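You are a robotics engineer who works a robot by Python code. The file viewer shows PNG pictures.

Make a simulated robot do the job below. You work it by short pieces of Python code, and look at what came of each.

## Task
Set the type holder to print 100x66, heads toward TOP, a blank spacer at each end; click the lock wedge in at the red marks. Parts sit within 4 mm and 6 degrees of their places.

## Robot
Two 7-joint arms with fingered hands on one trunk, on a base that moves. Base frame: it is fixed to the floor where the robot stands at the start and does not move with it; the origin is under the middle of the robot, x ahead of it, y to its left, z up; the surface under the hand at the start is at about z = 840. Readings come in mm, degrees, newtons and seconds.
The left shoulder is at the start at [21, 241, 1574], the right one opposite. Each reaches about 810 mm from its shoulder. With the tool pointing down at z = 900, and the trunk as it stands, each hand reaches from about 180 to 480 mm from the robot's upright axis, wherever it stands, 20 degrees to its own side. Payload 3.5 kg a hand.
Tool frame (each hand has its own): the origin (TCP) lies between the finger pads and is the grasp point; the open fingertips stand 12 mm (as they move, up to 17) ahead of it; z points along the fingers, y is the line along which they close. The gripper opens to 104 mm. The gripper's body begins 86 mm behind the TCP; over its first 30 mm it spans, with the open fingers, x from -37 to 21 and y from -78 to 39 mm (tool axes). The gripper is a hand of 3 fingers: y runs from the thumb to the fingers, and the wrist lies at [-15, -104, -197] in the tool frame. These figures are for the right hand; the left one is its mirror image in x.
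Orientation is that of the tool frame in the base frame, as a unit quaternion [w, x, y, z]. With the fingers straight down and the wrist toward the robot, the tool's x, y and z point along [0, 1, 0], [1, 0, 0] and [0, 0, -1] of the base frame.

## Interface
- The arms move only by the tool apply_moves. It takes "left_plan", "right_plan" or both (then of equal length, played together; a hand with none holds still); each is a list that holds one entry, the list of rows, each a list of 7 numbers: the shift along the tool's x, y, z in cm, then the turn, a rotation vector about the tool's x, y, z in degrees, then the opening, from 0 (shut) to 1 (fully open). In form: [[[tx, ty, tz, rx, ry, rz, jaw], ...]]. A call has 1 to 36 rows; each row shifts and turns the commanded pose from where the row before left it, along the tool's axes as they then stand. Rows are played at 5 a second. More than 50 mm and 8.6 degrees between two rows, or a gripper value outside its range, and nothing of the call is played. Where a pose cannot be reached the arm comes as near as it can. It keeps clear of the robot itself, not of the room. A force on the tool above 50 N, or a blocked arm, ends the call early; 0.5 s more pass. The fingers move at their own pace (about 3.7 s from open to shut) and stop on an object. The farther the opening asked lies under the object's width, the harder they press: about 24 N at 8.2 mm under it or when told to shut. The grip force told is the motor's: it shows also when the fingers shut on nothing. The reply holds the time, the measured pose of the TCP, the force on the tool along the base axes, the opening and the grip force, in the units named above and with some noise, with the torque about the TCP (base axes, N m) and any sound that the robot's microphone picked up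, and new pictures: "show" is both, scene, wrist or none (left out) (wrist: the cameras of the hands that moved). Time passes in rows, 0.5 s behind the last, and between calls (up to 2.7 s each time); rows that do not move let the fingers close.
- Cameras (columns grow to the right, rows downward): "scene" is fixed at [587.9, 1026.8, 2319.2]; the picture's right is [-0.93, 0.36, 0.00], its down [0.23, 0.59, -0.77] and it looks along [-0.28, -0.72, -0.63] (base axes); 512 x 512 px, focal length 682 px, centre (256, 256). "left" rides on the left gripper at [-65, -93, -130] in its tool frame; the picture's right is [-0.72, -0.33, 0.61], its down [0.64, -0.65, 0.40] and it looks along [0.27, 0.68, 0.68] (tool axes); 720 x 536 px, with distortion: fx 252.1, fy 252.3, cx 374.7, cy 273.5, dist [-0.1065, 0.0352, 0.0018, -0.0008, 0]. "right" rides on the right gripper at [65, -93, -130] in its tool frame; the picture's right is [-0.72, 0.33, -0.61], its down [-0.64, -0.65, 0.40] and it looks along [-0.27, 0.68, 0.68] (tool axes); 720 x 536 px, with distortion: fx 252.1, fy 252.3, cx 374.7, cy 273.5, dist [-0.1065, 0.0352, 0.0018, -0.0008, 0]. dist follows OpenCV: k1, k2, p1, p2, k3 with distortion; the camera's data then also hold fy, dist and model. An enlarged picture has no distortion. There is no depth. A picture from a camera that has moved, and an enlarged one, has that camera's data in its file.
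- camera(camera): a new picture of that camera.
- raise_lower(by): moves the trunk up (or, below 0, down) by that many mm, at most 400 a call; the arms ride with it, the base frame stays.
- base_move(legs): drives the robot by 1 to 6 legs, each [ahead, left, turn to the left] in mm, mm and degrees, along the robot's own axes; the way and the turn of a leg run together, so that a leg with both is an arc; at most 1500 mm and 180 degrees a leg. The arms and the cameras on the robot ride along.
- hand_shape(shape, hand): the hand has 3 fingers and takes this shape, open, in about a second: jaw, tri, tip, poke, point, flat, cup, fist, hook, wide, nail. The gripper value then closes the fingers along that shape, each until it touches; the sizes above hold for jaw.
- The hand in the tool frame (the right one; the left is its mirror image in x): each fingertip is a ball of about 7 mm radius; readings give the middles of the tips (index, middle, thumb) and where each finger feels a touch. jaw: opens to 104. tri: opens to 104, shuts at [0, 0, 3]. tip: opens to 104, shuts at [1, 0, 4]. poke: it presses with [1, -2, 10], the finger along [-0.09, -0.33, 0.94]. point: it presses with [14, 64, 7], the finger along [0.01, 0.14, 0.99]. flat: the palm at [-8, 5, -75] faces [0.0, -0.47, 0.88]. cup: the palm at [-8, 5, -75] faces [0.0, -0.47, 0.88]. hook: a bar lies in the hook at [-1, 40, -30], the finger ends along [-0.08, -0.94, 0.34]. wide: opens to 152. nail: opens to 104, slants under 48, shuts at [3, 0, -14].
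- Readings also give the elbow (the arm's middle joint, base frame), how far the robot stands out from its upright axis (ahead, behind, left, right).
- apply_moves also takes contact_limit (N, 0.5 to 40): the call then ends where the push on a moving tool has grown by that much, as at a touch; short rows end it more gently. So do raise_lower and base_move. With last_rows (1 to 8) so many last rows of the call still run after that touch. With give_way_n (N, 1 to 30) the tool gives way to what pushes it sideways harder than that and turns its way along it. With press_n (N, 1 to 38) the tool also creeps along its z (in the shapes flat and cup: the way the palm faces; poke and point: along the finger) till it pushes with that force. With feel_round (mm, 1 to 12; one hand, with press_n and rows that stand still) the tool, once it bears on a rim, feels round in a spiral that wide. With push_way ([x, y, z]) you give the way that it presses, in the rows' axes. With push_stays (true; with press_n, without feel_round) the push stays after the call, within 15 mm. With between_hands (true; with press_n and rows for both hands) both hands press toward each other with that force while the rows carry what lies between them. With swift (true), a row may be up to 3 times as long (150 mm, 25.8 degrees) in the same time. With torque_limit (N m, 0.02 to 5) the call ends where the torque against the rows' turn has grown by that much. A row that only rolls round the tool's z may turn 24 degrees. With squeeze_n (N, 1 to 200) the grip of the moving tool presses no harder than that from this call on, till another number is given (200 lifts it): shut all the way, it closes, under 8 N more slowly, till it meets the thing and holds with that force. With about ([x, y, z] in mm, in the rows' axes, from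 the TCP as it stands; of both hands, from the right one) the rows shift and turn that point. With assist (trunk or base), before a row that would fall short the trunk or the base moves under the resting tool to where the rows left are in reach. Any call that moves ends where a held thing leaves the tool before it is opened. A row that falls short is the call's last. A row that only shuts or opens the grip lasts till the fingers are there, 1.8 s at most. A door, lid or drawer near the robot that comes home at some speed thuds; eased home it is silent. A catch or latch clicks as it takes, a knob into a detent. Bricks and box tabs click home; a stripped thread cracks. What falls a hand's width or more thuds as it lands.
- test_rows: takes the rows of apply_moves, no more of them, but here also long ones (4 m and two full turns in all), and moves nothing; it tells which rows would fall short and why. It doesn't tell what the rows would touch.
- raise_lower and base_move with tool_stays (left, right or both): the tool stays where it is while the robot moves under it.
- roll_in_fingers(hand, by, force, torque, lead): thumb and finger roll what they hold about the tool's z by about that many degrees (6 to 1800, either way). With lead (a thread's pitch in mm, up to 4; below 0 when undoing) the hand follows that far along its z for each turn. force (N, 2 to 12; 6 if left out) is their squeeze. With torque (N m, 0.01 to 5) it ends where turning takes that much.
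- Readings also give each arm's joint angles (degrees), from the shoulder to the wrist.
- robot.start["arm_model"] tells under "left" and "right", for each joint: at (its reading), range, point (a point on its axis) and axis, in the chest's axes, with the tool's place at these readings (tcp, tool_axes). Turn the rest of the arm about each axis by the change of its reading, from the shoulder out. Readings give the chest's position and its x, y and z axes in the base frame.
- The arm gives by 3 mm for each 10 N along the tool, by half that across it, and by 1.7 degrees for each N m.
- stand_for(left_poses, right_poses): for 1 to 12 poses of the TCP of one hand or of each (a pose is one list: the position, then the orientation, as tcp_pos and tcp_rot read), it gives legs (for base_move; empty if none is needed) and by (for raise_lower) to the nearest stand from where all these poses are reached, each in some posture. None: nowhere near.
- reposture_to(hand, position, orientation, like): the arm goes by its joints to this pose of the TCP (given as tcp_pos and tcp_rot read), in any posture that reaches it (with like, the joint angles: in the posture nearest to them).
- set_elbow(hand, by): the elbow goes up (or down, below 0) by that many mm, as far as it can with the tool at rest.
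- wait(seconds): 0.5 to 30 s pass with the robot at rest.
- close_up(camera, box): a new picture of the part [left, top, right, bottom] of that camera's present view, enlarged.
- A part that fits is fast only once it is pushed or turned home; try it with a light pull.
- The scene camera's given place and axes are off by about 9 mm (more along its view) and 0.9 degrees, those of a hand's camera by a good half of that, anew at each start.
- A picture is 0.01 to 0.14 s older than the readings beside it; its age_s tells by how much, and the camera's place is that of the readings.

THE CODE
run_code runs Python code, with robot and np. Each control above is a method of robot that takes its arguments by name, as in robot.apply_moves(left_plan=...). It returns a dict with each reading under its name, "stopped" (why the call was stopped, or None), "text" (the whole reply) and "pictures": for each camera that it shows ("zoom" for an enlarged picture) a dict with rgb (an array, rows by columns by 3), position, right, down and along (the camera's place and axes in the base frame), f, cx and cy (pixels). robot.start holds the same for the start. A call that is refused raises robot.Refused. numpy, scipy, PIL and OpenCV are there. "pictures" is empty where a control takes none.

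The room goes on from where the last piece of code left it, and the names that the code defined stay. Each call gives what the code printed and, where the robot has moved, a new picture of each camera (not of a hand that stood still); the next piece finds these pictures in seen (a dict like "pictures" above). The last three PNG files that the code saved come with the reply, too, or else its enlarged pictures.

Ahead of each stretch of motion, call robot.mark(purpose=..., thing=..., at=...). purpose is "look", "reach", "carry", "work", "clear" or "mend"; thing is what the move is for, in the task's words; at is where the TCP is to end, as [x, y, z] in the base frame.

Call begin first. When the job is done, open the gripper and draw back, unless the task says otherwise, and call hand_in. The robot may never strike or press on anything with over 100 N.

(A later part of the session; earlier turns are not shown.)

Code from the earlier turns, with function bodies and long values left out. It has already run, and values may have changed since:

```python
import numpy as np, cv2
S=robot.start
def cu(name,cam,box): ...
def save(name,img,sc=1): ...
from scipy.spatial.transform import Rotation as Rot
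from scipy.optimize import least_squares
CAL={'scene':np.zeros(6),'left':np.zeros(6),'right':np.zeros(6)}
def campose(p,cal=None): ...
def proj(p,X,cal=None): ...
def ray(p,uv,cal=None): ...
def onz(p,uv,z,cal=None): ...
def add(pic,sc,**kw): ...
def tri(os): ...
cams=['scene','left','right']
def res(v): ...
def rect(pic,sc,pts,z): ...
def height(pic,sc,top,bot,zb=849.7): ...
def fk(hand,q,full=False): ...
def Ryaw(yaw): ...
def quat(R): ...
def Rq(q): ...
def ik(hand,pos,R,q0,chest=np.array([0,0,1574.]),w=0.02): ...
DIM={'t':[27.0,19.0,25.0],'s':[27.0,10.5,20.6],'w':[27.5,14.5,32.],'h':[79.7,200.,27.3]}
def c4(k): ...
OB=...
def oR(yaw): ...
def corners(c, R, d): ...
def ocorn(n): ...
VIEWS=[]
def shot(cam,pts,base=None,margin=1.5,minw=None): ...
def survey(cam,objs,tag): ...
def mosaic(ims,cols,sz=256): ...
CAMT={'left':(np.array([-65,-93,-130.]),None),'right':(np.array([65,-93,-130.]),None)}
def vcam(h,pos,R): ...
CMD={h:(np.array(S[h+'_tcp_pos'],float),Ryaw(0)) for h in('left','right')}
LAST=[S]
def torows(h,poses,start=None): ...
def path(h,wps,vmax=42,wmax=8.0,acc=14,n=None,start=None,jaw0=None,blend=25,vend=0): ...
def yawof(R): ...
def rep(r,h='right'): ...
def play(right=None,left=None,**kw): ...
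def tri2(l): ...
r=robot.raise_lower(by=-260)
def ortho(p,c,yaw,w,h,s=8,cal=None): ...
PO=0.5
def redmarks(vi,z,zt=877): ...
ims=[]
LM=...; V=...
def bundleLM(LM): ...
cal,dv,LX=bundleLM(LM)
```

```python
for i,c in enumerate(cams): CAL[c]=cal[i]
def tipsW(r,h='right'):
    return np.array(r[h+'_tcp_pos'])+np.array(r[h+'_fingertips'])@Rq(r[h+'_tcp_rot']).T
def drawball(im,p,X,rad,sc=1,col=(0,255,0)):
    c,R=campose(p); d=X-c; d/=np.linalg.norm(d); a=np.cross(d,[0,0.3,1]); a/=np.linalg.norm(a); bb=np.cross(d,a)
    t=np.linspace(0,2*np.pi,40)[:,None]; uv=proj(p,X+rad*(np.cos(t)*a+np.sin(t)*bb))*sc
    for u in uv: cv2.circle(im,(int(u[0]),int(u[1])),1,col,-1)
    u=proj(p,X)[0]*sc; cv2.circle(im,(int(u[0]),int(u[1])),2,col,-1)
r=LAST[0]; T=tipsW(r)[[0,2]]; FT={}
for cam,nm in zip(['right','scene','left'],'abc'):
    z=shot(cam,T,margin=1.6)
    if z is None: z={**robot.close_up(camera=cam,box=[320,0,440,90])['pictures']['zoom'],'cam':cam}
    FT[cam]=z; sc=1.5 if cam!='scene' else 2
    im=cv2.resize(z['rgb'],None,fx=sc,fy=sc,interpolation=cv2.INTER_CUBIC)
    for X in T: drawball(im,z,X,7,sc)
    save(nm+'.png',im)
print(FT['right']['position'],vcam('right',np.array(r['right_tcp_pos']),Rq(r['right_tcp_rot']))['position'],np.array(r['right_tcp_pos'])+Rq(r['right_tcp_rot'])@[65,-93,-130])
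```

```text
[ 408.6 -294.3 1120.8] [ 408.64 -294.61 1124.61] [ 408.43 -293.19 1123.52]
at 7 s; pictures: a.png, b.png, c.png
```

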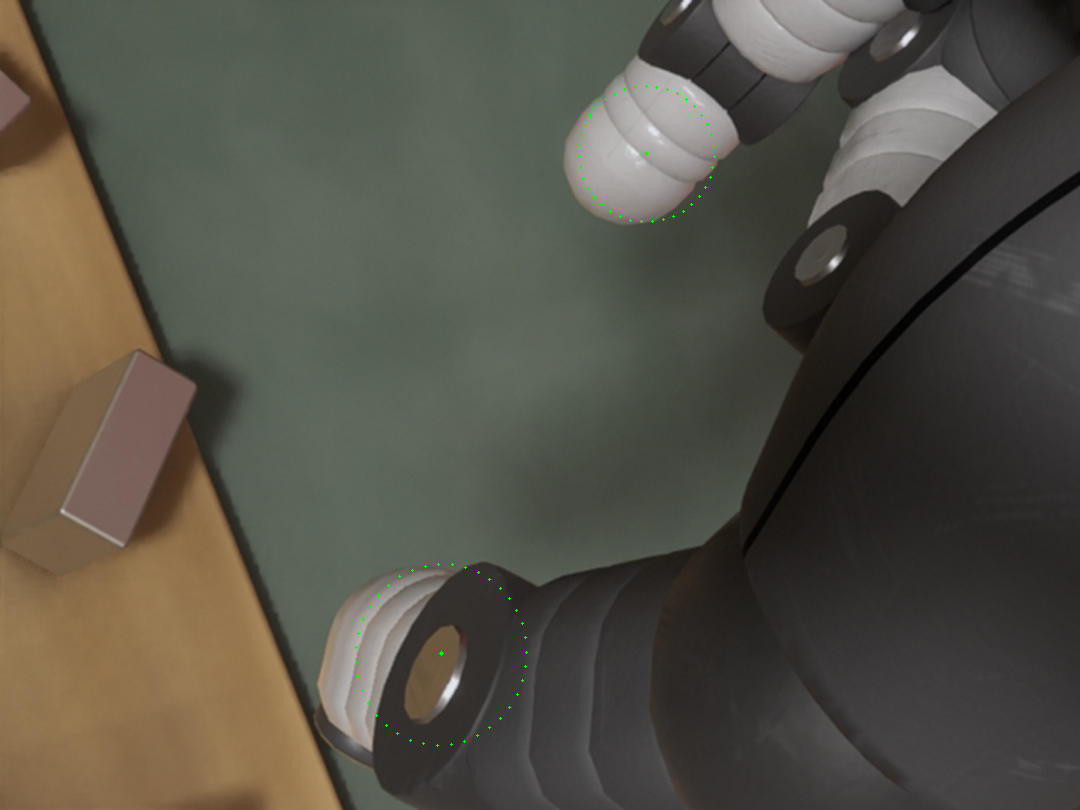

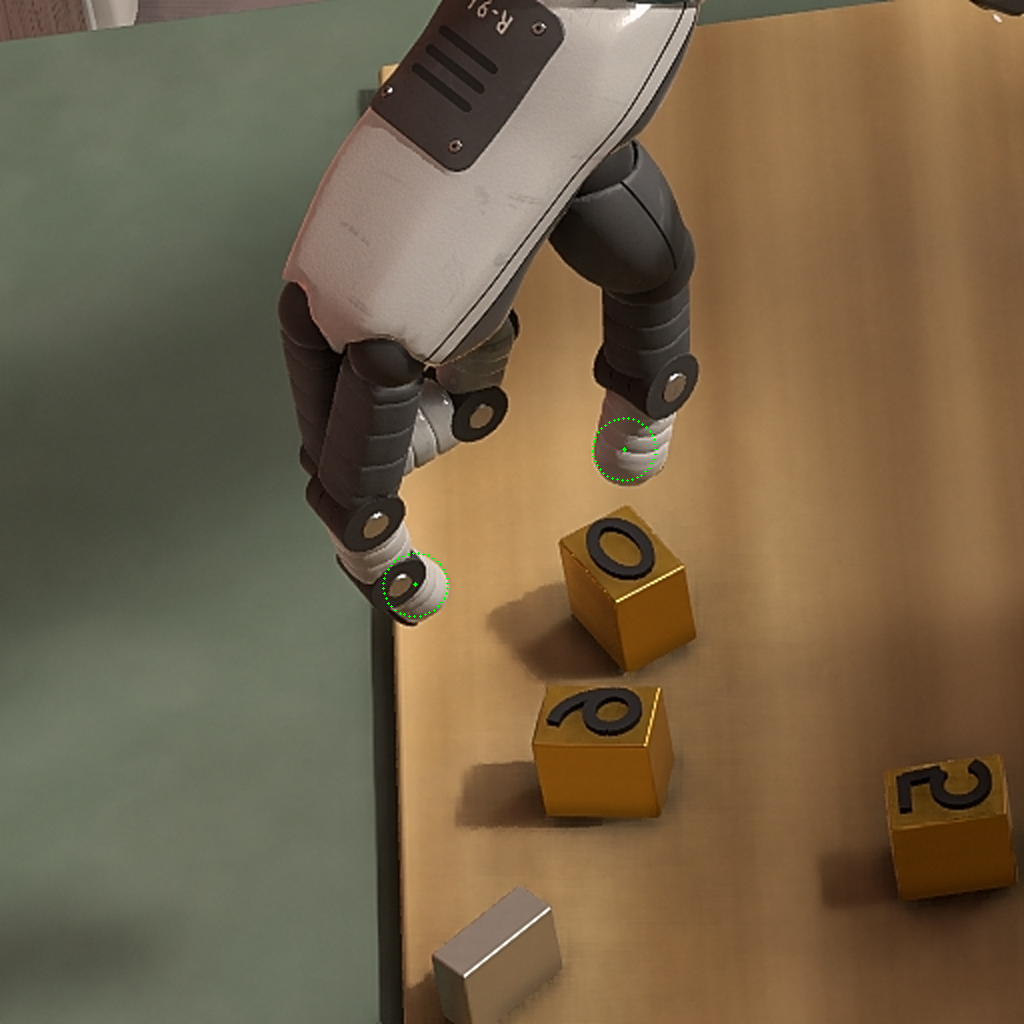

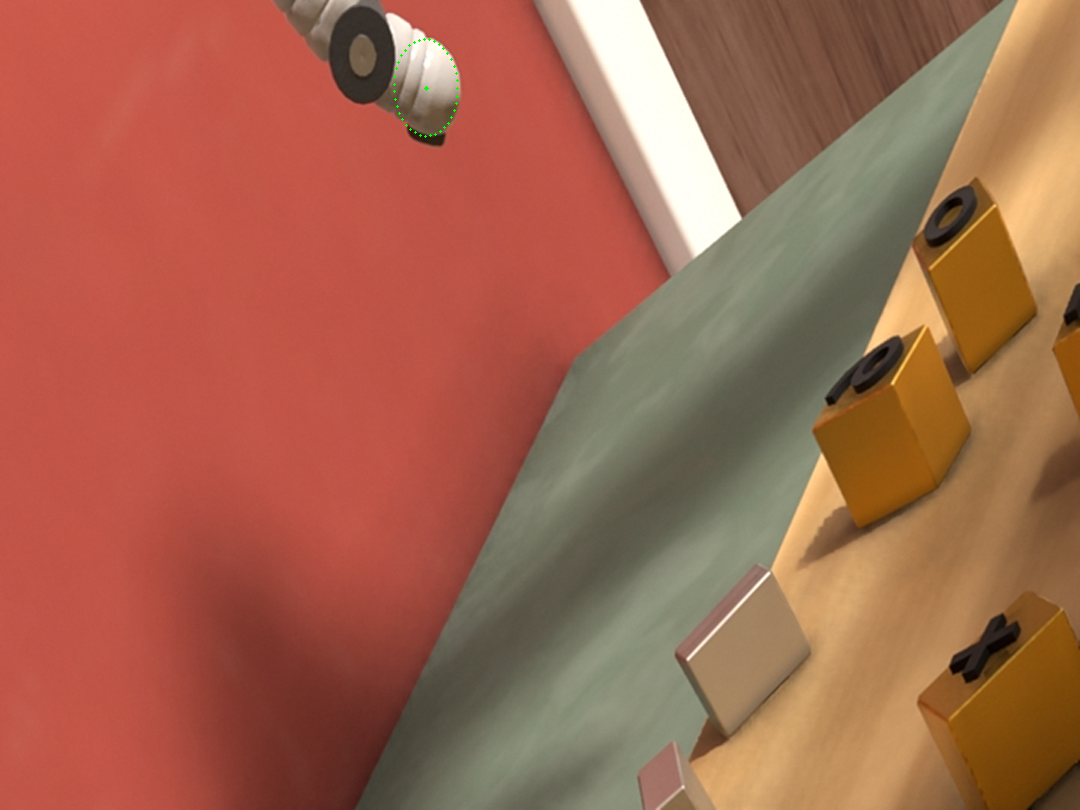

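```python
rc=robot.camera(camera='right'); print(rc.keys(), rc['text'])
MP={'right':np.array([65,-93,-130.]),'left':np.array([-65,-93,-130.])}
def tcp_from_cam(p):
    h=p['cam']; c,Rc=campose(p,np.zeros(6)); R=Rc@CAMT[h][1].T; u,_,vt=np.linalg.svd(R); R=u@vt
    return c-R@MP[h],R
for V in VIEWS:
    if V['cam']!='scene':
        t,R=tcp_from_cam(V['base']); print(V['cam'],V['tag'],t,'%.2f'%yawof(R),np.degrees(R[:2,2]), list(V['z'].values())[-1]['position']-V['base']['position'])
for r in (S,LAST[0]):
  for h in ('left','right'):
    p,R=fk(h,r[h+'_joint angles']); A=np.array(r['chest axes']).T
    print(h,A@p+r['chest position'],r[h+'_tcp_pos'],r[h+'_tcp_rot'])
print(robot.test_rows(right_plan=[[[0,0,0,0,0,0,0.42]]])['text'])
```

```text
dict_keys(['stopped', 'text', 'taken', 'pictures']) taken
left start [ 282.23  -31.65 1095.96] 0.16 [-0.08  0.08] [0. 0. 0.]
right start [ 376.19 -376.67 1168.5 ] 0.08 [-0.  0.] [0. 0. 0.]
left m1 [ 400.68  251.19 1203.04] -49.82 [-0.08  0.  ] [0. 0. 0.]
right m1 [ 521.2  -313.52 1252.09] 24.97 [-0.11 -0.02] [0. 0. 0.]
left m2 [400.03 251.67 945.38] -49.87 [ 0.04 -0.01] [0. 0. 0.]
right m2 [ 520.1  -313.22  990.48] 25.37 [-0.17 -0.01] [0. 0. 0.]
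left [ 281.37  -33.31 1096.48] [281.4, -33.2, 1097.1] [-0.001, 0.706, 0.708, 0.0]
right [ 376.9  -376.64 1168.19] [376.6, -375.3, 1167.4] [0.0, 0.707, 0.708, 0.0]
left [400.11 249.63 945.82] [400.5, 250.0, 944.9] [0.0, 0.94, 0.342, 0.001]
right [ 520.76 -312.68  992.73] [519.8, -312.2, 993.1] [-0.002, 0.536, 0.844, 0.0]
every row is in reach
right fingertips at the last pose, as now bent (base frame): [[546.0, -300.0, 987.0], [520.0, -322.0, 1038.0], [493.0, -325.0, 988.0]]
at 7 s; pictures: scene
```

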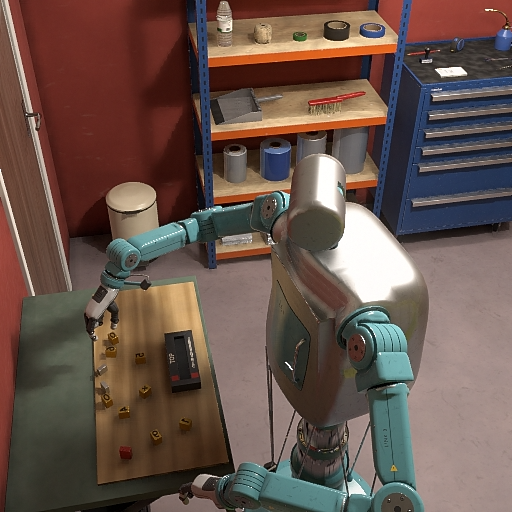

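```python
TIPOBS=[]  # (picture, uv of ball centre, tip in tool frame, index of right view whose pose holds)
ft=np.array(LAST[0]['right_fingertips'])
TIPOBS+=[(FT['right'],np.array([630,158])/1.5,ft[0],7,7,0.3),(FT['right'],np.array([408,658])/1.5,ft[2],7,7,0.6),
         (FT['scene'],np.array([417,589])/2,ft[0],7,0,0.6),(FT['scene'],np.array([628,453])/2,ft[2],7,0,0.6),(FT['left'],np.array([427,88])/1.5,ft[0],7,6,0.5)]
def bundleLM(LM,verbose=True):
    ln=sorted({l[1] for l in LM}); nv=len(VIEWS)
    X0=np.array([onz(*[(l[2],l[3]) for l in LM if l[1]==n][0],876) for n in ln])
    pre=[]
    for vi,n,z,uv in LM:
        c,R=campose(z,np.zeros(6)); pre.append((vi,ln.index(n),R.T@ray(z,uv,np.zeros(6))[1]))
    iv=np.array([p[0] for p in pre]); il=np.array([p[1] for p in pre]); dc=np.array([p[2] for p in pre])
    sg=np.array([0.4 if v==6 else 0.15 for v in iv])[:,None]
    def res(v):
        cal=v[:18].reshape(3,6); dv=v[18:18+6*nv].reshape(nv,6); X=v[18+6*nv:].reshape(-1,3); r=[]
        cp=[campose(V['base'],cal[cams.index(V['cam'])]+dv[i]) for i,V in enumerate(VIEWS)]
        C=np.array([c[0] for c in cp])[iv]; RR=np.array([c[1] for c in cp])[iv]
        d=np.einsum('nij,nj->ni',RR,dc); e=X[il]-C; r+=list(((e-d*(e*d).sum(1)[:,None])/sg).ravel())
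        for z,uv,tp,vr,vo,s_ in TIPOBS:
            c,Rc=campose(VIEWS[vr]['base'],dv[vr]); R=Rc@CAMT['right'][1].T; Xt=c+R@(tp-MP['right'])
            c,d=ray(z,uv,cal[cams.index(z['cam'])]+dv[vo]); e=Xt-c; r+=list((e-d*(e@d))/s_)
        r+=list((cal/np.array([[6,6,10,.6,.6,.6],[4,4,4,.35,.35,.35],[4,4,4,.35,.35,.35]])).ravel())
        for vi,V in enumerate(VIEWS): r+=list(dv[vi]/(np.array([.6,.6,.6,.12,.12,.12])*(0.01 if V['cam']=='scene' else 1)))
        t=np.array([X[i,2] for i,n in enumerate(ln) if n in OB]); r+=list((t-t.mean())/0.15)
        return np.array(r)
    s=least_squares(res,np.r_[np.concatenate([CAL[c] for c in cams]),np.zeros(6*nv),X0.ravel()],loss='soft_l1')
    C=np.sqrt(np.diag(np.linalg.inv(s.jac.T@s.jac)))
    print(np.sqrt(np.mean(s.fun**2))); print(s.x[:18].reshape(3,6)); X=s.x[18+6*nv:].reshape(-1,3)
    if verbose:
        print(C[:18].reshape(3,6)); print(s.x[18:18+6*nv].reshape(nv,6)); print('tips',s.fun[3*len(LM):3*len(LM)+3*len(TIPOBS)])
        for n,x,c in zip(ln,X,C[18+6*nv:].reshape(-1,3)): print(n,x,c)
    for i,c in enumerate(cams): CAL[c]=s.x[6*i:6*i+6]
    for i,V in enumerate(VIEWS): V['dv']=s.x[18+6*i:24+6*i]
    return dict(zip(ln,X))
LX=bundleLM(LM)
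```

```text
0.38891131982111493
[[-2.23 -1.53  0.16 -0.48 -0.26 -0.61]
 [ 3.6   7.56 -0.   -0.4  -0.31 -0.34]
 [-0.3  -2.34 -2.97  0.07 -0.31 -0.09]]
[[3.67 2.36 3.59 0.07 0.12 0.13]
 [1.31 1.22 1.19 0.14 0.13 0.13]
 [0.55 0.55 0.67 0.14 0.14 0.13]]
[[-0.    0.   -0.   -0.   -0.    0.  ]
 [ 0.55  0.01 -0.22 -0.05  0.08 -0.03]
 [-0.06  0.03  0.15  0.06  0.05 -0.12]
 [ 0.   -0.    0.    0.    0.   -0.  ]
 [-0.32  0.   -0.07  0.1  -0.14 -0.04]
 [-0.46 -0.14 -0.21 -0.03 -0.14  0.1 ]
 [-0.06  0.07  0.31 -0.08 -0.    0.04]
 [ 0.23 -0.14 -0.08  0.    0.01  0.02]]
tips [-0.08  0.11 -0.09  1.31 -0.86  1.04 -0.46  0.12 -0.1   0.55  0.06 -0.1  -0.49 -0.18 -0.28]
0a [ 493.54 -409.7   873.98] [0.71 0.73 0.85]
0b [ 553.24 -190.56  873.97] [0.64 0.63 0.85]
1 [379.19 -45.98 874.04] [0.86 0.82 0.85]
4 [ 519.13 -135.48  873.95] [0.69 0.66 0.85]
5 [ 437.17 -306.38  873.98] [0.62 0.63 0.85]
6a [ 508.4  -358.63  874.07] [0.65 0.67 0.84]
6b [459.4  -32.63 874.04] [0.85 0.78 0.85]
mF [ 365.47 -190.14  875.2 ] [0.69 0.71 0.86]
mN [ 311.85 -181.7   875.19] [0.75 0.79 0.87]
x [ 451.03 -185.36  873.95] [0.64 0.63 0.84]
at 7 s; pictures: none, as the robot has not moved
```

```python
from scipy.ndimage import map_coordinates, gaussian_filter1d
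EDG=[(0,1,'b',0),(1,2,'b',1),(2,3,'b',2),(3,0,'b',3),(4,5,'t',0),(5,6,'t',1),(6,7,'t',2),(7,4,'t',3),(0,4,3,0),(1,5,0,1),(2,6,1,2),(3,7,2,3)]
FN={'b':(0,0,-1),'t':(0,0,1),0:(0,1,0),1:(-1,0,0),2:(0,-1,0),3:(1,0,0)}
def boxR(v): return oR(v[3])@Rot.from_rotvec(np.radians([v[4],v[5],0])).as_matrix()
def boxC(v):  # v: top centre x,y,z, yaw, tilt x, tilt y, dims
    R=boxR(v); return corners(np.array(v[:3])-R[:,2]*v[8],R,v[6:9])
def vis_edges(p,v,cal):
    C=boxC(v); R=boxR(v); c,_=campose(p,cal); out=[]
    for i,j,f,g in EDG:
        d=c-C[i]; d=d/np.linalg.norm(d); a,b_=(R@FN[f])@d,(R@FN[g])@d
        if max(a,b_)>0.06: out.append((i,j,min(a,b_)>0,f=='b'))
    return out
def fimg(p):
    if '_f' not in p: p['_f']=np.log(cv2.GaussianBlur(p['rgb'].astype(np.float32),(0,0),0.8)+15)
    return p['_f']
def pcal(p): return CAL[p['cam']]+p.get('dv',0)
def edge_meas(p,v,rng,skip=None,nobottom=False):
    cal=pcal(p); C=boxC(v); F=fimg(p); H,W=F.shape[:2]; out=[]; c,_=campose(p,cal)
    for i,j,inner,bot in vis_edges(p,v,cal):
        if bot and nobottom: continue
        L=np.linalg.norm(C[j]-C[i]); ts=np.linspace(1.5/L,1-1.5/L,int(np.clip(L/1.5,4,30))); X=C[i]+ts[:,None]*(C[j]-C[i])
        nn=np.cross(C[j]-C[i],X.mean(0)-c); nn/=np.linalg.norm(nn); ss=np.linspace(-rng-0.3,rng+0.3,int(rng*20)+7); e=(C[j]-C[i])/L
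        pr=0
        for o in (-.5,0,.5):
            uv=proj(p,(X[:,None]+o*e+ss[None,:,None]*nn).reshape(-1,3),cal)-PO
            pr=pr+np.stack([map_coordinates(F[...,k],[uv[:,1],uv[:,0]],order=1,cval=np.nan) for k in range(3)],-1).reshape(len(ts),len(ss),3)/3
        g=np.linalg.norm(gaussian_filter1d(pr,1.5,axis=1,order=1),axis=2)*10
        for k,t in enumerate(ts):
            if np.isnan(g[k]).any() or (skip and skip(p,X[k],c)): continue
            m=np.argmax(g[k]*np.exp(-0.5*(ss/rng)**2))
            if g[k,m]<0.06 or m in(0,len(ss)-1): continue
            d=X[k]+ss[m]*nn-c; out.append((i,j,c,d/np.linalg.norm(d),(0.6 if inner else 1)*(0.7 if bot else 1)*p.get('w',1)))
    return out
def fit_box(pics,v0,free,rngs=(2.5,1.5,0.9,0.7),prior=None,**kw):
    v=np.array(v0,float); free=list(free); vi=v.copy()
    for rng in rngs:
        M=[m for p in pics for m in edge_meas(p,v,rng,**kw)]
        I,J,Cc,D,Wt=[np.array(a) for a in zip(*M)]
        def res(x):
            u=v.copy(); u[free]=x; C=boxC(u); n=np.cross(C[J]-C[I],D); n/=np.linalg.norm(n,axis=1)[:,None]
            r=((C[I]-Cc)*n).sum(1)*Wt/0.25
            return r if prior is None else np.r_[r,np.tile((x-vi[free])/np.array(prior)/3,36)]
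        s=least_squares(res,v[free],loss='cauchy'); v[free]=s.x
    return v,np.median(abs(s.fun[:len(M)]))*0.25,len(M)
def drawbox(im,p,v,sc=1,col=(0,255,0)):
    cal=pcal(p); uv=(proj(p,boxC(v),cal)*sc-PO)*16
    for i,j,_,_ in vis_edges(p,v,cal): cv2.line(im,tuple(int(a) for a in uv[i]),tuple(int(a) for a in uv[j]),col,1,cv2.LINE_AA,4)
def cropbox(p,v,sz=256,m=1.35,draw=True):
    uv=proj(p,boxC(v),pcal(p)); c=(uv.min(0)+uv.max(0))/2; s=sz/((uv.max(0)-uv.min(0)).max()*m)
    q=dict(p); q['f']=p['f']*s; q['cx']=(p['cx']-c[0])*s+sz/2; q['cy']=(p['cy']-c[1])*s+sz/2
    if 'fy' in p: q['fy']=p['fy']*s
    im=cv2.warpAffine(p['rgb'],np.array([[s,0,(PO-c[0])*s+sz/2-PO],[0,s,(PO-c[1])*s+sz/2-PO]]),(sz,sz),flags=cv2.INTER_CUBIC)
    if draw: drawbox(im,q,v)
    return im
def setdv():
    for V in VIEWS:
        for z in V['z'].values(): z['dv']=V.get('dv',0)
setdv()
BX={}; ims=[]
for n,(k,x,y,a) in OB.items():
    pics=[V['z'][n] for i,V in enumerate(VIEWS) if n in V['z'] and not(n=='H' and i==0)]
    v,e,m=fit_box(pics,[x-2.5,y+3,848+DIM[k][2],a,0,0,*DIM[k]],[0,1,2,3,6,7,8]); BX[n]=v
    print(n,v,'bottom %.2f'%(v[2]-v[8]),round(e,2),m)
    if n in('sp1','sp2','w','1','H'): ims+=([cropbox(p,v,180) for p in pics]+[np.zeros((9,9,3),np.uint8)]*7)[:7]
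save('a.png',mosaic(ims,7,180))
```

```text
1 [377.71 -45.51 872.37 -40.78   0.     0.    27.39  19.26  25.39] bottom 846.97 0.1 828
6a [ 509.46 -358.57  872.54  -21.41    0.      0.     27.29   19.45   25.48] bottom 847.06 0.11 882
5 [ 436.75 -306.3   872.2    -9.12    0.      0.     27.46   19.52   24.88] bottom 847.32 0.11 811
x [ 451.12 -185.4   872.19   30.92    0.      0.     27.38   19.37   25.08] bottom 847.11 0.07 932
0a [ 493.59 -409.66  872.42  -71.37    0.      0.     27.19   19.52   25.59] bottom 846.84 0.1 917
0b [ 553.36 -190.64  872.15  -73.12    0.      0.     27.52   19.36   24.9 ] bottom 847.25 0.1 934
4 [ 519.22 -136.25  872.31   -9.1     0.      0.     27.41   19.29   25.13] bottom 847.18 0.09 904
6b [458.89 -31.67 872.3  103.8    0.     0.    27.36  19.47  25.19] bottom 847.11 0.09 938
sp1 [ 545.43 -303.67  868.43   31.25    0.      0.     27.22   11.32   21.78] bottom 846.65 0.1 801
sp2 [ 549.96 -239.62  868.26  -71.6     0.      0.     27.54   11.49   21.16] bottom 847.10 0.1 755
w [540.74 -10.85 879.65 -26.35   0.     0.    26.84  14.02  32.32] bottom 847.34 0.13 927
H [ 327.22 -258.58  874.69   -8.91    0.      0.     80.06  200.71   27.68] bottom 847.01 0.07 900
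at 7 s; pictures: a.png
```

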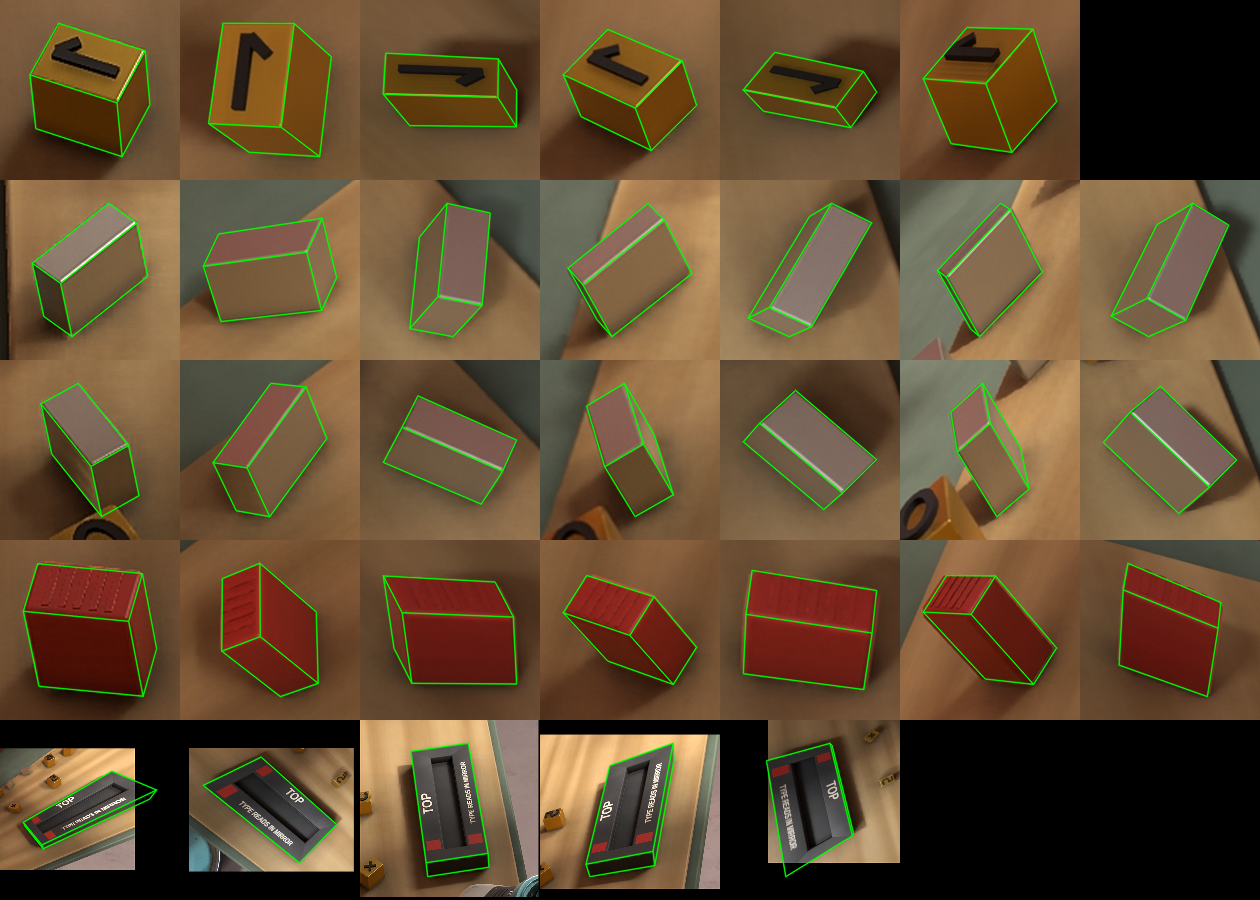

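```python
ZB=847.1
for n,v in BX.items(): OB[n][1:4]=[v[0],v[1],v[3]]
HB=BX['H']; HC=np.array([HB[0],HB[1],0]); HY=HB[3]
def hw(u,w,z): return HC+oR(HY)@np.array([u,w,0])+[0,0,z]
def wh(X): return oR(HY).T@(np.array(X)-HC)
ZT=874.8
ims=[]
for i in (1,2,3,4,5):
    z=VIEWS[i]['z']['H']; row=[]
    for w0 in (72,-72):
        im,X=ortho(z,hw(0,w0,ZT),HY,40,44,7,pcal(z)); im=(255*np.clip(im/140.,0,1)**0.7).astype(np.uint8)
        for k in range(-20,21):
            L=10 if k%5==0 else 4
            cv2.line(im,(0,int(154-k*7)),(L,int(154-k*7)),(255,255,0),1)
            L=10 if (k+w0)%5==0 else 4
            cv2.line(im,(int(140-k*7),0),(int(140-k*7),L),(255,255,0),1)
            if (k+w0)%10==0: cv2.putText(im,str(k+w0),(int(140-k*7)-12,24),0,0.4,(255,255,0),1)
        row.append(im)
    ims.append(np.vstack(row))
save('a.png',np.hstack(ims))
import matplotlib; matplotlib.use('Agg'); import matplotlib.pyplot as plt
fig,ax=plt.subplots(3,1,figsize=(12,10))
for i in (1,2,3,4,5):
    z=VIEWS[i]['z']['H']; print(i,wh(campose(z)[0]))
    im,X=ortho(z,hw(0,0,ZT),HY,80,40,10,pcal(z)); ax[0].plot(20-(np.arange(400)+.5)/10,im.mean((1,2)),label=str(i))
    for a,w0 in((1,72),(2,-72)):
        im,X=ortho(z,hw(0,w0,ZT),HY,30,12,10,pcal(z)); ax[a].plot(w0+15-(np.arange(300)+.5)/10,im.mean((0,2)))
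ax[0].legend()
for a in ax: a.xaxis.set_major_locator(plt.MultipleLocator(1)); a.grid(); a.tick_params(labelsize=7)
plt.tight_layout(); plt.savefig('b.png'); plt.close()
```

```text
Traceback (most recent call last):
  File "code20", line 22, in <module>
    import matplotlib; matplotlib.use('Agg'); import matplotlib.pyplot as plt
    ^^^^^^^^^^^^^^^^^
ModuleNotFoundError: No module named 'matplotlib'
at 7 s; pictures: a.png
```

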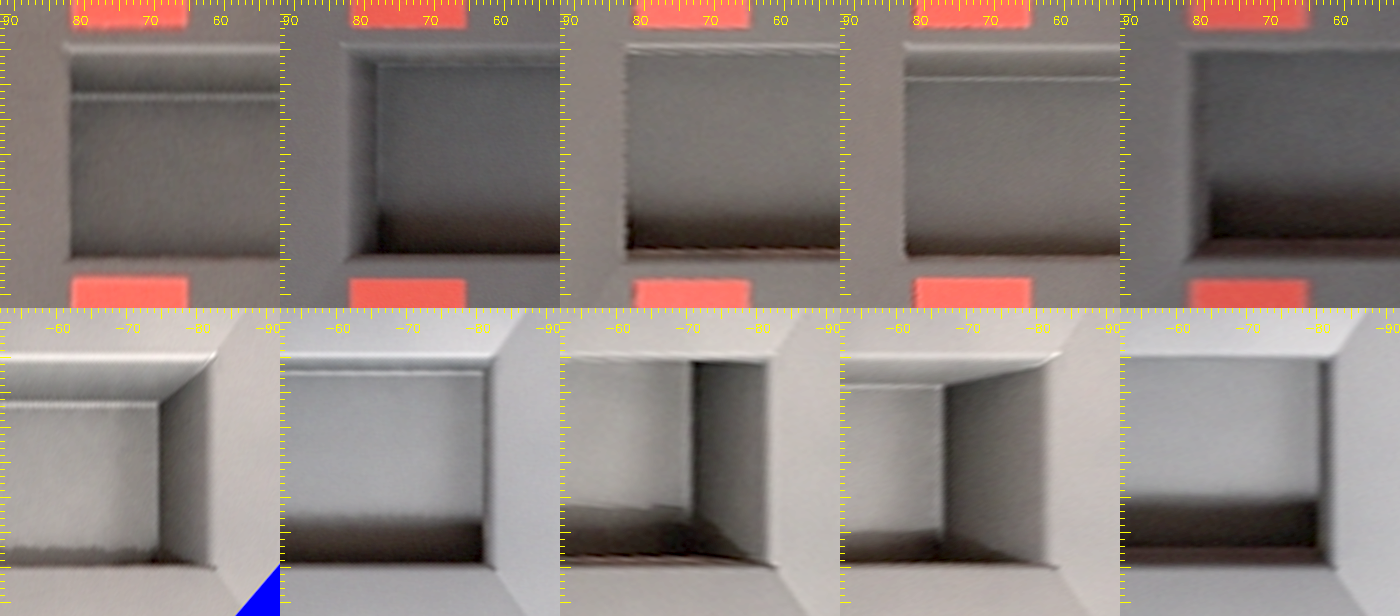

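```python
cp={i:wh(campose(VIEWS[i]['z']['H'])[0]) for i in (1,2,3,4,5)}
ms=[(1,1,-1,-74.6),(2,1,-1,-81.1),(3,1,-1,-71.0),(4,1,-1,-66.8),(5,1,-1,-80.4),(2,1,1,78.1),(5,1,1,78.8),(1,0,1,8.2),(2,0,1,12.8),(4,0,1,10.9),(3,0,-1,-13.3),(5,0,-1,-12.1)]
def f(x):
    return [cp[i][a]+(s*x[a]-cp[i][a])*(cp[i][2]-ZT)/(cp[i][2]-ZT+x[2])-m for i,a,s,m in ms]
s=least_squares(f,[14.5,81.7,13]); print('half width, half length, depth',s.x,s.fun)
t,R=tcp_from_cam(VIEWS[7]['base']); CMD['right']=(t,Ryaw(25.2))
def grasp_pose(n,yaw=None,depth=4.5):
    v=BX[n]; yaw=v[3] if yaw is None else yaw; R=Ryaw(yaw)
    return np.array([v[0],v[1],v[2]-depth])-R@np.array([0,-0.4,3.5]),R
g,Rg=grasp_pose('sp1'); print(g)
robot.mark(purpose='reach',thing='blank spacer',at=g.tolist())
ps=path('right',[(g+[0,0,40],Rg,0.42),(g,Rg,0.42)],acc=10)
print(robot.test_rows(right_plan=[torows('right',ps)])['text'])
r=play(ps)
def look(n,v=None,cams_=('right','scene'),margin=1.7):
    v=BX[n] if v is None else v; out=[]
    for c in cams_:
        z=shot(c,boxC(v),margin=margin)
        if z is not None: out.append(z)
    return out
def tipsC(z,r=None):
    t,R=tcp_from_cam(z); return t+np.array((r or LAST[0])['right_fingertips'])[[0,2]]@R.T
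def showfit(pics,vs,name='a.png',tips=None,sz=520,m=2.4):
    ims=[]
    for p in pics:
        uv=proj(p,np.vstack([boxC(v) for v in vs]),pcal(p)); c=(uv.min(0)+uv.max(0))/2; s=sz/((uv.max(0)-uv.min(0)).max()*m)
        q=dict(p); q['f']=p['f']*s; q['cx']=(p['cx']-c[0])*s+sz/2; q['cy']=(p['cy']-c[1])*s+sz/2
        im=cv2.warpAffine(p['rgb'],np.array([[s,0,(PO-c[0])*s+sz/2-PO],[0,s,(PO-c[1])*s+sz/2-PO]]),(sz,sz),flags=cv2.INTER_CUBIC)
        im=(255*(im/255.)**0.75).astype(np.uint8)
        for v in vs: drawbox(im,q,v)
        if tips is not None:
            for X in tips: drawball(im,q,X,7,col=(0,255,255))
        ims.append(im)
    save(name,np.hstack(ims))
pics=look('sp1',cams_=('right','scene','left')); T=tipsC(pics[0]); print(tcp_from_cam(pics[0])[0],T,(T-BX['sp1'][:3])@boxR(BX['sp1']))
showfit(pics,[BX['sp1']],tips=T)
```

```text
half width, half length, depth [14.04 81.52 11.13] [-0.03  0.2   0.1  -0.01  0.19 -0.1   0.55  0.18 -0.04 -0.13 -0.17  0.18]
[ 545.77 -303.46  867.43]
every row is in reach
right fingertips at the last pose, as now bent (base frame): [[571.0, -288.0, 864.0], [547.0, -312.0, 915.0], [520.0, -318.0, 865.0]]
t 9.2 stop: None | pos [544.6, -301.9, 868.1] cmd [ 545.77 -303.46  867.43] yaw 30.9 z [ 0.  0. -1.] F [0.0, -0.4, -0.3] open 44.0 grip 0.2 tips [[0.0, 28.4, 3.9], [-8.6, -3.4, -46.7], [-0.2, -29.2, 3.0]] chest [20.5, -0.2, 1315.4]
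    right joints allow a turn about the tool's z of [140.0, -40.0]
[ 545.95 -302.7   867.92] [[ 570.27 -288.02  864.06]
 [ 521.06 -317.97  864.89]] [[ 29.36   0.49  -4.37]
 [-28.24   0.42  -3.54]]
at 9 s; pictures: scene, right, a.png
```

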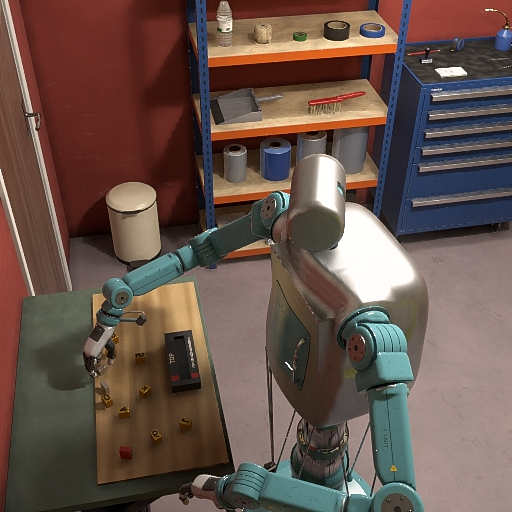

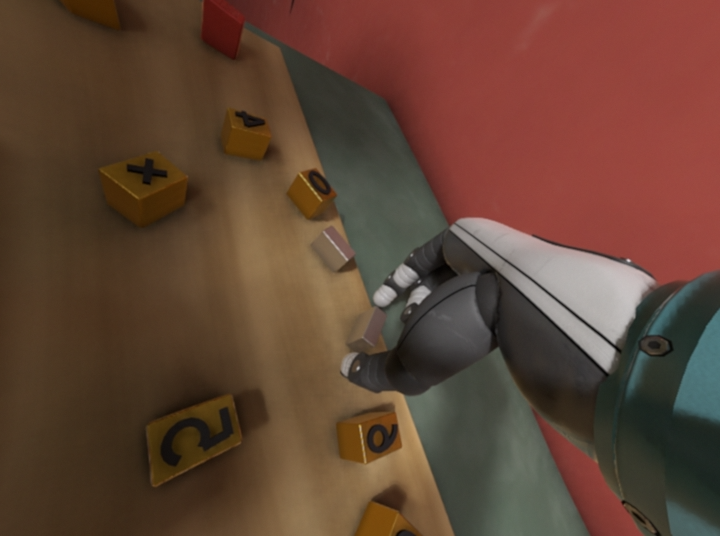

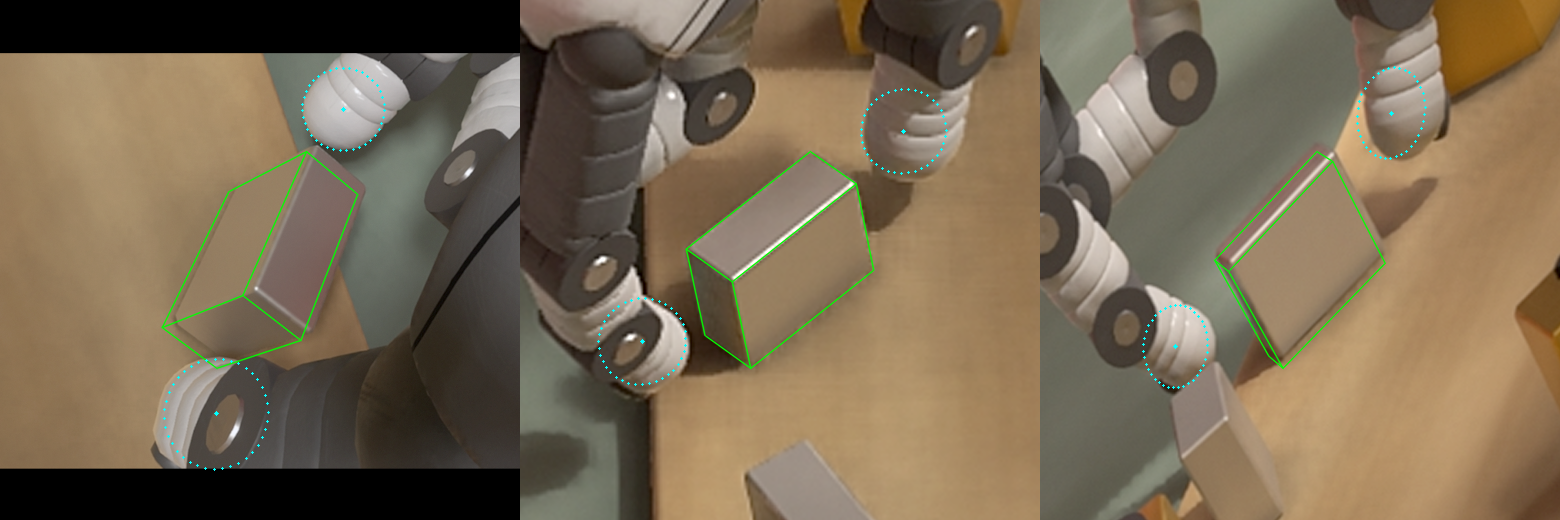

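```python
def glyphs(vi):
    V=VIEWS[vi]; ims=[]; out=[]
    for n,z in V['z'].items():
        if OB[n][0]=='t':
            im,X=ortho(z,[BX[n][0],BX[n][1],874],BX[n][3],36,36,8)
            f=cv2.GaussianBlur(im.astype(np.float32),(0,0),0.8)
            m=((f[...,0]-f[...,2])<38)&(f[...,0]<80)&(f[...,2]<100)
            k,lab,st,ce=cv2.connectedComponentsWithStats(m.astype(np.uint8))
            c=[i for i in range(1,k) if 64*25<st[i,4]<64*260 and st[i,0]>0 and st[i,1]>0 and st[i,0]+st[i,2]<288 and st[i,1]+st[i,3]<288]
            im=im.copy()
            if c and not (im[40:-40,40:-40,2]==255).sum()>200:
                i=min(c,key=lambda i:np.linalg.norm(ce[i]-144)); Xc=X[lab==i].mean(0)
                out.append((vi,n,z,proj(z,Xc)[0])); im[lab==i]=[0,200,255]
            ims.append(im)
    return out,ims
V=survey('right',['x','5','6a','4','0b','sp1','sp2'],'g1'); o,ims=glyphs(len(VIEWS)-1); LM+=o; print([a[1] for a in o])
save('b.png',mosaic(ims,6,200))
def sf_uv(p,vs,xy,sz=520,m=2.4):
    uv=proj(p,np.vstack([boxC(v) for v in vs]),pcal(p)); c=(uv.min(0)+uv.max(0))/2; s=sz/((uv.max(0)-uv.min(0)).max()*m)
    return (np.array([xy[0]%sz,xy[1]])-sz/2)/s+c
ft=np.array(LAST[0]['right_fingertips']); vs=[BX['sp1']]
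TIPOBS+=[(pics[0],sf_uv(pics[0],vs,(343.5,110.5)),ft[0],8,8,0.3),(pics[1],sf_uv(pics[1],vs,(646,349)),ft[0],8,0,0.6),(pics[2],sf_uv(pics[2],vs,(1180,340)),ft[0],8,6,0.6)]
LX=bundleLM(LM)
```

```text
['x', '5', '6a', '4']
0.4073516091628216
[[-3.19 -1.59  2.75 -0.48 -0.26 -0.64]
 [ 3.    6.49  0.17 -0.43 -0.32 -0.35]
 [-0.59 -2.23 -3.03  0.13 -0.24 -0.08]]
[[3.73 2.35 3.27 0.07 0.12 0.13]
 [1.34 1.17 1.18 0.14 0.13 0.13]
 [0.46 0.49 0.53 0.13 0.13 0.13]]
[[-0.    0.   -0.   -0.   -0.    0.  ]
 [ 0.71  0.07 -0.26 -0.05  0.08 -0.03]
 [-0.   -0.14  0.22  0.09  0.03 -0.1 ]
 [ 0.   -0.    0.    0.    0.   -0.  ]
 [-0.28  0.07  0.    0.11 -0.14 -0.04]
 [-0.35 -0.19 -0.31 -0.02 -0.15  0.09]
 [-0.16 -0.06  0.26 -0.08 -0.    0.04]
 [ 0.69 -0.55 -0.29  0.03  0.02  0.01]
 [-0.7   0.41  0.2  -0.04 -0.    0.02]]
tips [-0.06 -0.27 -0.05  1.39 -1.06  1.14 -0.34  0.15 -0.14  0.53  0.09 -0.13 -0.52 -0.17 -0.38  0.25  0.34  0.27 -0.51 -0.49  0.45 -0.22  0.42 -1.48]
0a [ 493.89 -409.1   875.09] [0.68 0.63 0.7 ]
0b [ 553.45 -190.37  875.11] [0.6  0.58 0.7 ]
1 [379.65 -46.2  875.14] [0.86 0.8  0.7 ]
4 [ 519.37 -135.42  875.08] [0.66 0.61 0.7 ]
5 [ 437.58 -306.03  875.1 ] [0.6  0.58 0.7 ]
6a [ 508.72 -358.15  875.19] [0.61 0.58 0.69]
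6b [459.71 -32.8  875.17] [0.84 0.74 0.7 ]
mF [ 365.99 -190.08  876.3 ] [0.68 0.69 0.71]
mN [ 312.48 -181.69  876.27] [0.74 0.78 0.73]
x [ 451.4  -185.25  875.07] [0.62 0.59 0.69]
at 9 s; pictures: b.png
```

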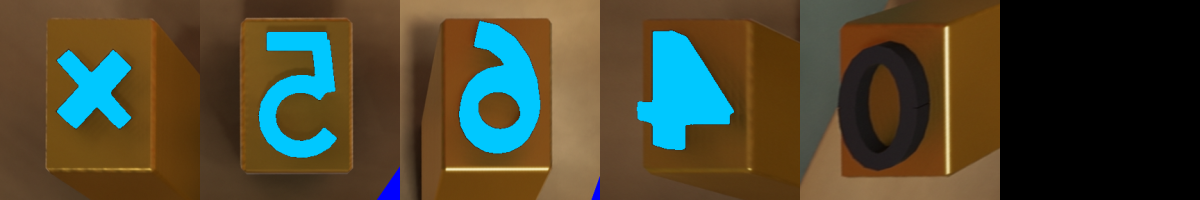

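```python
def refit(names_,dz=0):
    setdv()
    for n in names_:
        pics=[V['z'][n] for i,V in enumerate(VIEWS) if n in V['z'] and not(n=='H' and i==0)]
        v0=BX[n].copy(); v0[:3]+=dz
        v,e,m=fit_box(pics,v0,[0,1,2,3,6,7,8],rngs=(1.5,0.9,0.7)); BX[n]=v; OB[n][1:4]=[v[0],v[1],v[3]]
        print(n,v,'bottom %.2f'%(v[2]-v[8]),round(e,2),m)
refit(list(OB),np.array([.3,.2,1.1]))
ZB=848.2; HB=BX['H']; HC=np.array([HB[0],HB[1],0]); HY=HB[3]; ZT=875.9
def tcp_from_cam(p):
    h=p['cam']; c,Rc=campose(p,np.zeros(6)+p.get('dv',0)); R=Rc@CAMT[h][1].T; u,_,vt=np.linalg.svd(R); R=u@vt
    return c-R@MP[h],R
z=VIEWS[8]['z']['sp1']; T=tipsC(z); print(tcp_from_cam(z)[0],CMD['right'][0],(T-BX['sp1'][:3])@boxR(BX['sp1']))
for V in VIEWS:
    if V['cam']=='right': print(V['tag'],tcp_from_cam(list(V['z'].values())[0])[0])
ims=[]
for n in ('5','x'):
    z=VIEWS[8]['z'][n]; v=BX[n]; im,X=ortho(z,v[:3],v[3],32,32,20,pcal(z)); im=(255*(im/255.)**0.6).astype(np.uint8)
    for k in range(0,640,20): cv2.line(im,(k,310),(k,330 if k%100==20 else 320),(0,255,255),1); cv2.line(im,(310,k),(330 if k%100==20 else 320,k),(0,255,255),1)
    ims.append(im); print(boxR(v).T@(campose(z)[0]-v[:3]))
save('a.png',np.hstack(ims))
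```

```text
1 [378.18 -45.71 873.45 -40.75   0.     0.    27.34  19.21  25.34] bottom 848.10 0.1 828
6a [ 509.81 -358.1   873.56  -21.37    0.      0.     27.26   19.47   25.38] bottom 848.18 0.1 1002
5 [ 437.15 -305.94  873.31   -9.12    0.      0.     27.49   19.62   24.75] bottom 848.56 0.11 873
x [ 451.5  -185.29  873.3    30.97    0.      0.     27.32   19.31   25.1 ] bottom 848.20 0.07 1070
0a [ 493.95 -409.07  873.47  -71.33    0.      0.     27.15   19.49   25.51] bottom 847.96 0.1 917
0b [ 553.58 -190.48  873.29  -72.99    0.      0.     27.49   19.31   24.85] bottom 848.44 0.1 1072
4 [ 519.44 -136.16  873.44   -9.1     0.      0.     27.36   19.29   25.07] bottom 848.37 0.07 1042
6b [459.21 -31.83 873.41 103.78   0.     0.    27.32  19.43  25.13] bottom 848.28 0.09 938
sp1 [ 545.71 -303.32  869.48   31.44    0.      0.     27.18   11.26   21.96] bottom 847.53 0.1 917
sp2 [ 550.2  -239.41  869.39  -71.53    0.      0.     27.64   11.48   20.97] bottom 848.41 0.1 852
w [540.92 -10.96 880.98 -26.32   0.     0.    26.82  13.8   32.52] bottom 848.46 0.14 927
H [ 327.84 -258.37  875.81   -8.89    0.      0.     79.9   200.26   27.68] bottom 848.14 0.06 898
[ 545.5  -302.82  867.15] [ 545.77 -303.46  867.43] [[ 28.48   0.36  -6.21]
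 [-29.12   0.52  -5.36]]
start [ 376.69 -376.59 1168.57]
m1 [ 520.49 -312.96 1251.85]
m2 [ 520.57 -313.06  991.39]
g1 [ 545.5  -302.82  867.15]
[ -8.53  11.4  127.08]
[-73.57 -81.86 127.09]
at 9 s; pictures: a.png
```

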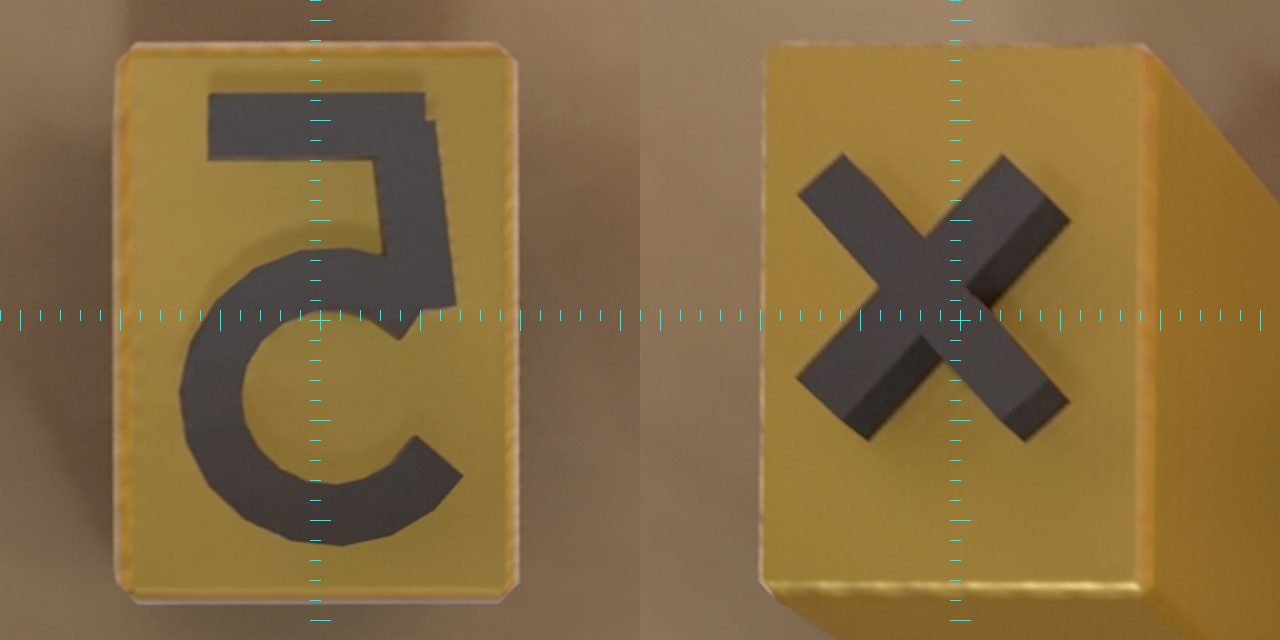

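```python
p,R=CMD['right']; p=p+np.array([0.3,0,1.4])
r=play([(p,R,0.3),(p,R,0.0),(p,R,0.0)],squeeze_n=10); print(r['text'])
pics=look('sp1',cams_=('right','scene','left')); pics[2]['dv']=VIEWS[6]['dv']; T=tipsC(pics[0]); print(tcp_from_cam(pics[0])[0],(T-BX['sp1'][:3])@boxR(BX['sp1']))
showfit(pics,[BX['sp1']],tips=T)
```

```text
t 11.3 stop: None | pos [546.0, -302.5, 868.9] cmd [ 546.07 -303.46  868.83] yaw 30.9 z [ 0.  0. -1.] F [0.0, 0.5, -0.3] open 25.3 grip 10.2 tips [[0.0, 19.5, 4.1], [-9.0, -4.3, -55.4], [-0.3, -19.0, 3.1]] chest [20.6, -0.2, 1315.4]
    left_mean force [-0.07, -0.23, -0.32]
    right_mean force [-0.15, 0.01, 0.06]
    right_touch [[0.0, 14.1, 4.2], None, [-0.4, -13.8, 2.9]]
    right joints allow a turn about the tool's z of [140.0, -40.0]
clock: 11.3
left_tcp_pos: [400.3, 250.8, 944.5]
left_tcp_rot: [0.0, 0.94, 0.342, 0.0]
left_wrist_force: [0.1, -0.3, 1.0]
left_mean force: [-0.07, -0.23, -0.32]
left_moment: [0.0, 0.02, 0.01]
left_opening: 103.7
left_gripper_force: 0.0
left_shape: jaw
left_fingertips: [[-5.6, 58.8, 2.4], [10.7, 59.1, 3.7], [-0.3, -59.3, 2.5]]
left_joint angles: [24.2, 62.4, -40.8, 114.4, 67.5, -49.7, -13.1]
left_elbow: [116.4, 497.4, 1173.5]
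right_tcp_pos: [546.0, -302.5, 868.9]
right_tcp_rot: [0.0, 0.493, 0.87, 0.0]
right_wrist_force: [0.0, 0.5, -0.3]
right_mean force: [-0.15, 0.01, 0.06]
right_moment: [0.02, 0.01, 0.03]
right_opening: 25.3
right_gripper_force: 10.2
right_shape: tip
right_fingertips: [[0.0, 19.5, 4.1], [-9.0, -4.3, -55.4], [-0.3, -19.0, 3.1]]
right_touch: [[0.0, 14.1, 4.2], -, [-0.4, -13.8, 2.9]]
right_joint angles: [35.4, 37.9, -35.9, 70.4, 61.4, -49.0, -23.4]
right_elbow: [191.2, -411.5, 1114.4]
right joints allow a turn about the tool's z of: [140.0, -40.0]
trunk travel left (down, up): [-408.0, 346.0]
robot x, y, heading: [0.3, -1.8, -0.2]
stands out: [594.0, 240.0, 575.0, 487.0]
chest position: [20.6, -0.2, 1315.4]
chest axes: [[0.9984, 0.0, -0.0571], [0.0, 1.0, 0.0], [0.0571, 0.0, 0.9984]]
[ 545.6  -302.93  869.37] [[ 19.62   0.25  -4.18]
 [-18.89   0.23  -3.25]]
at 11 s; pictures: scene, right, a.png
```

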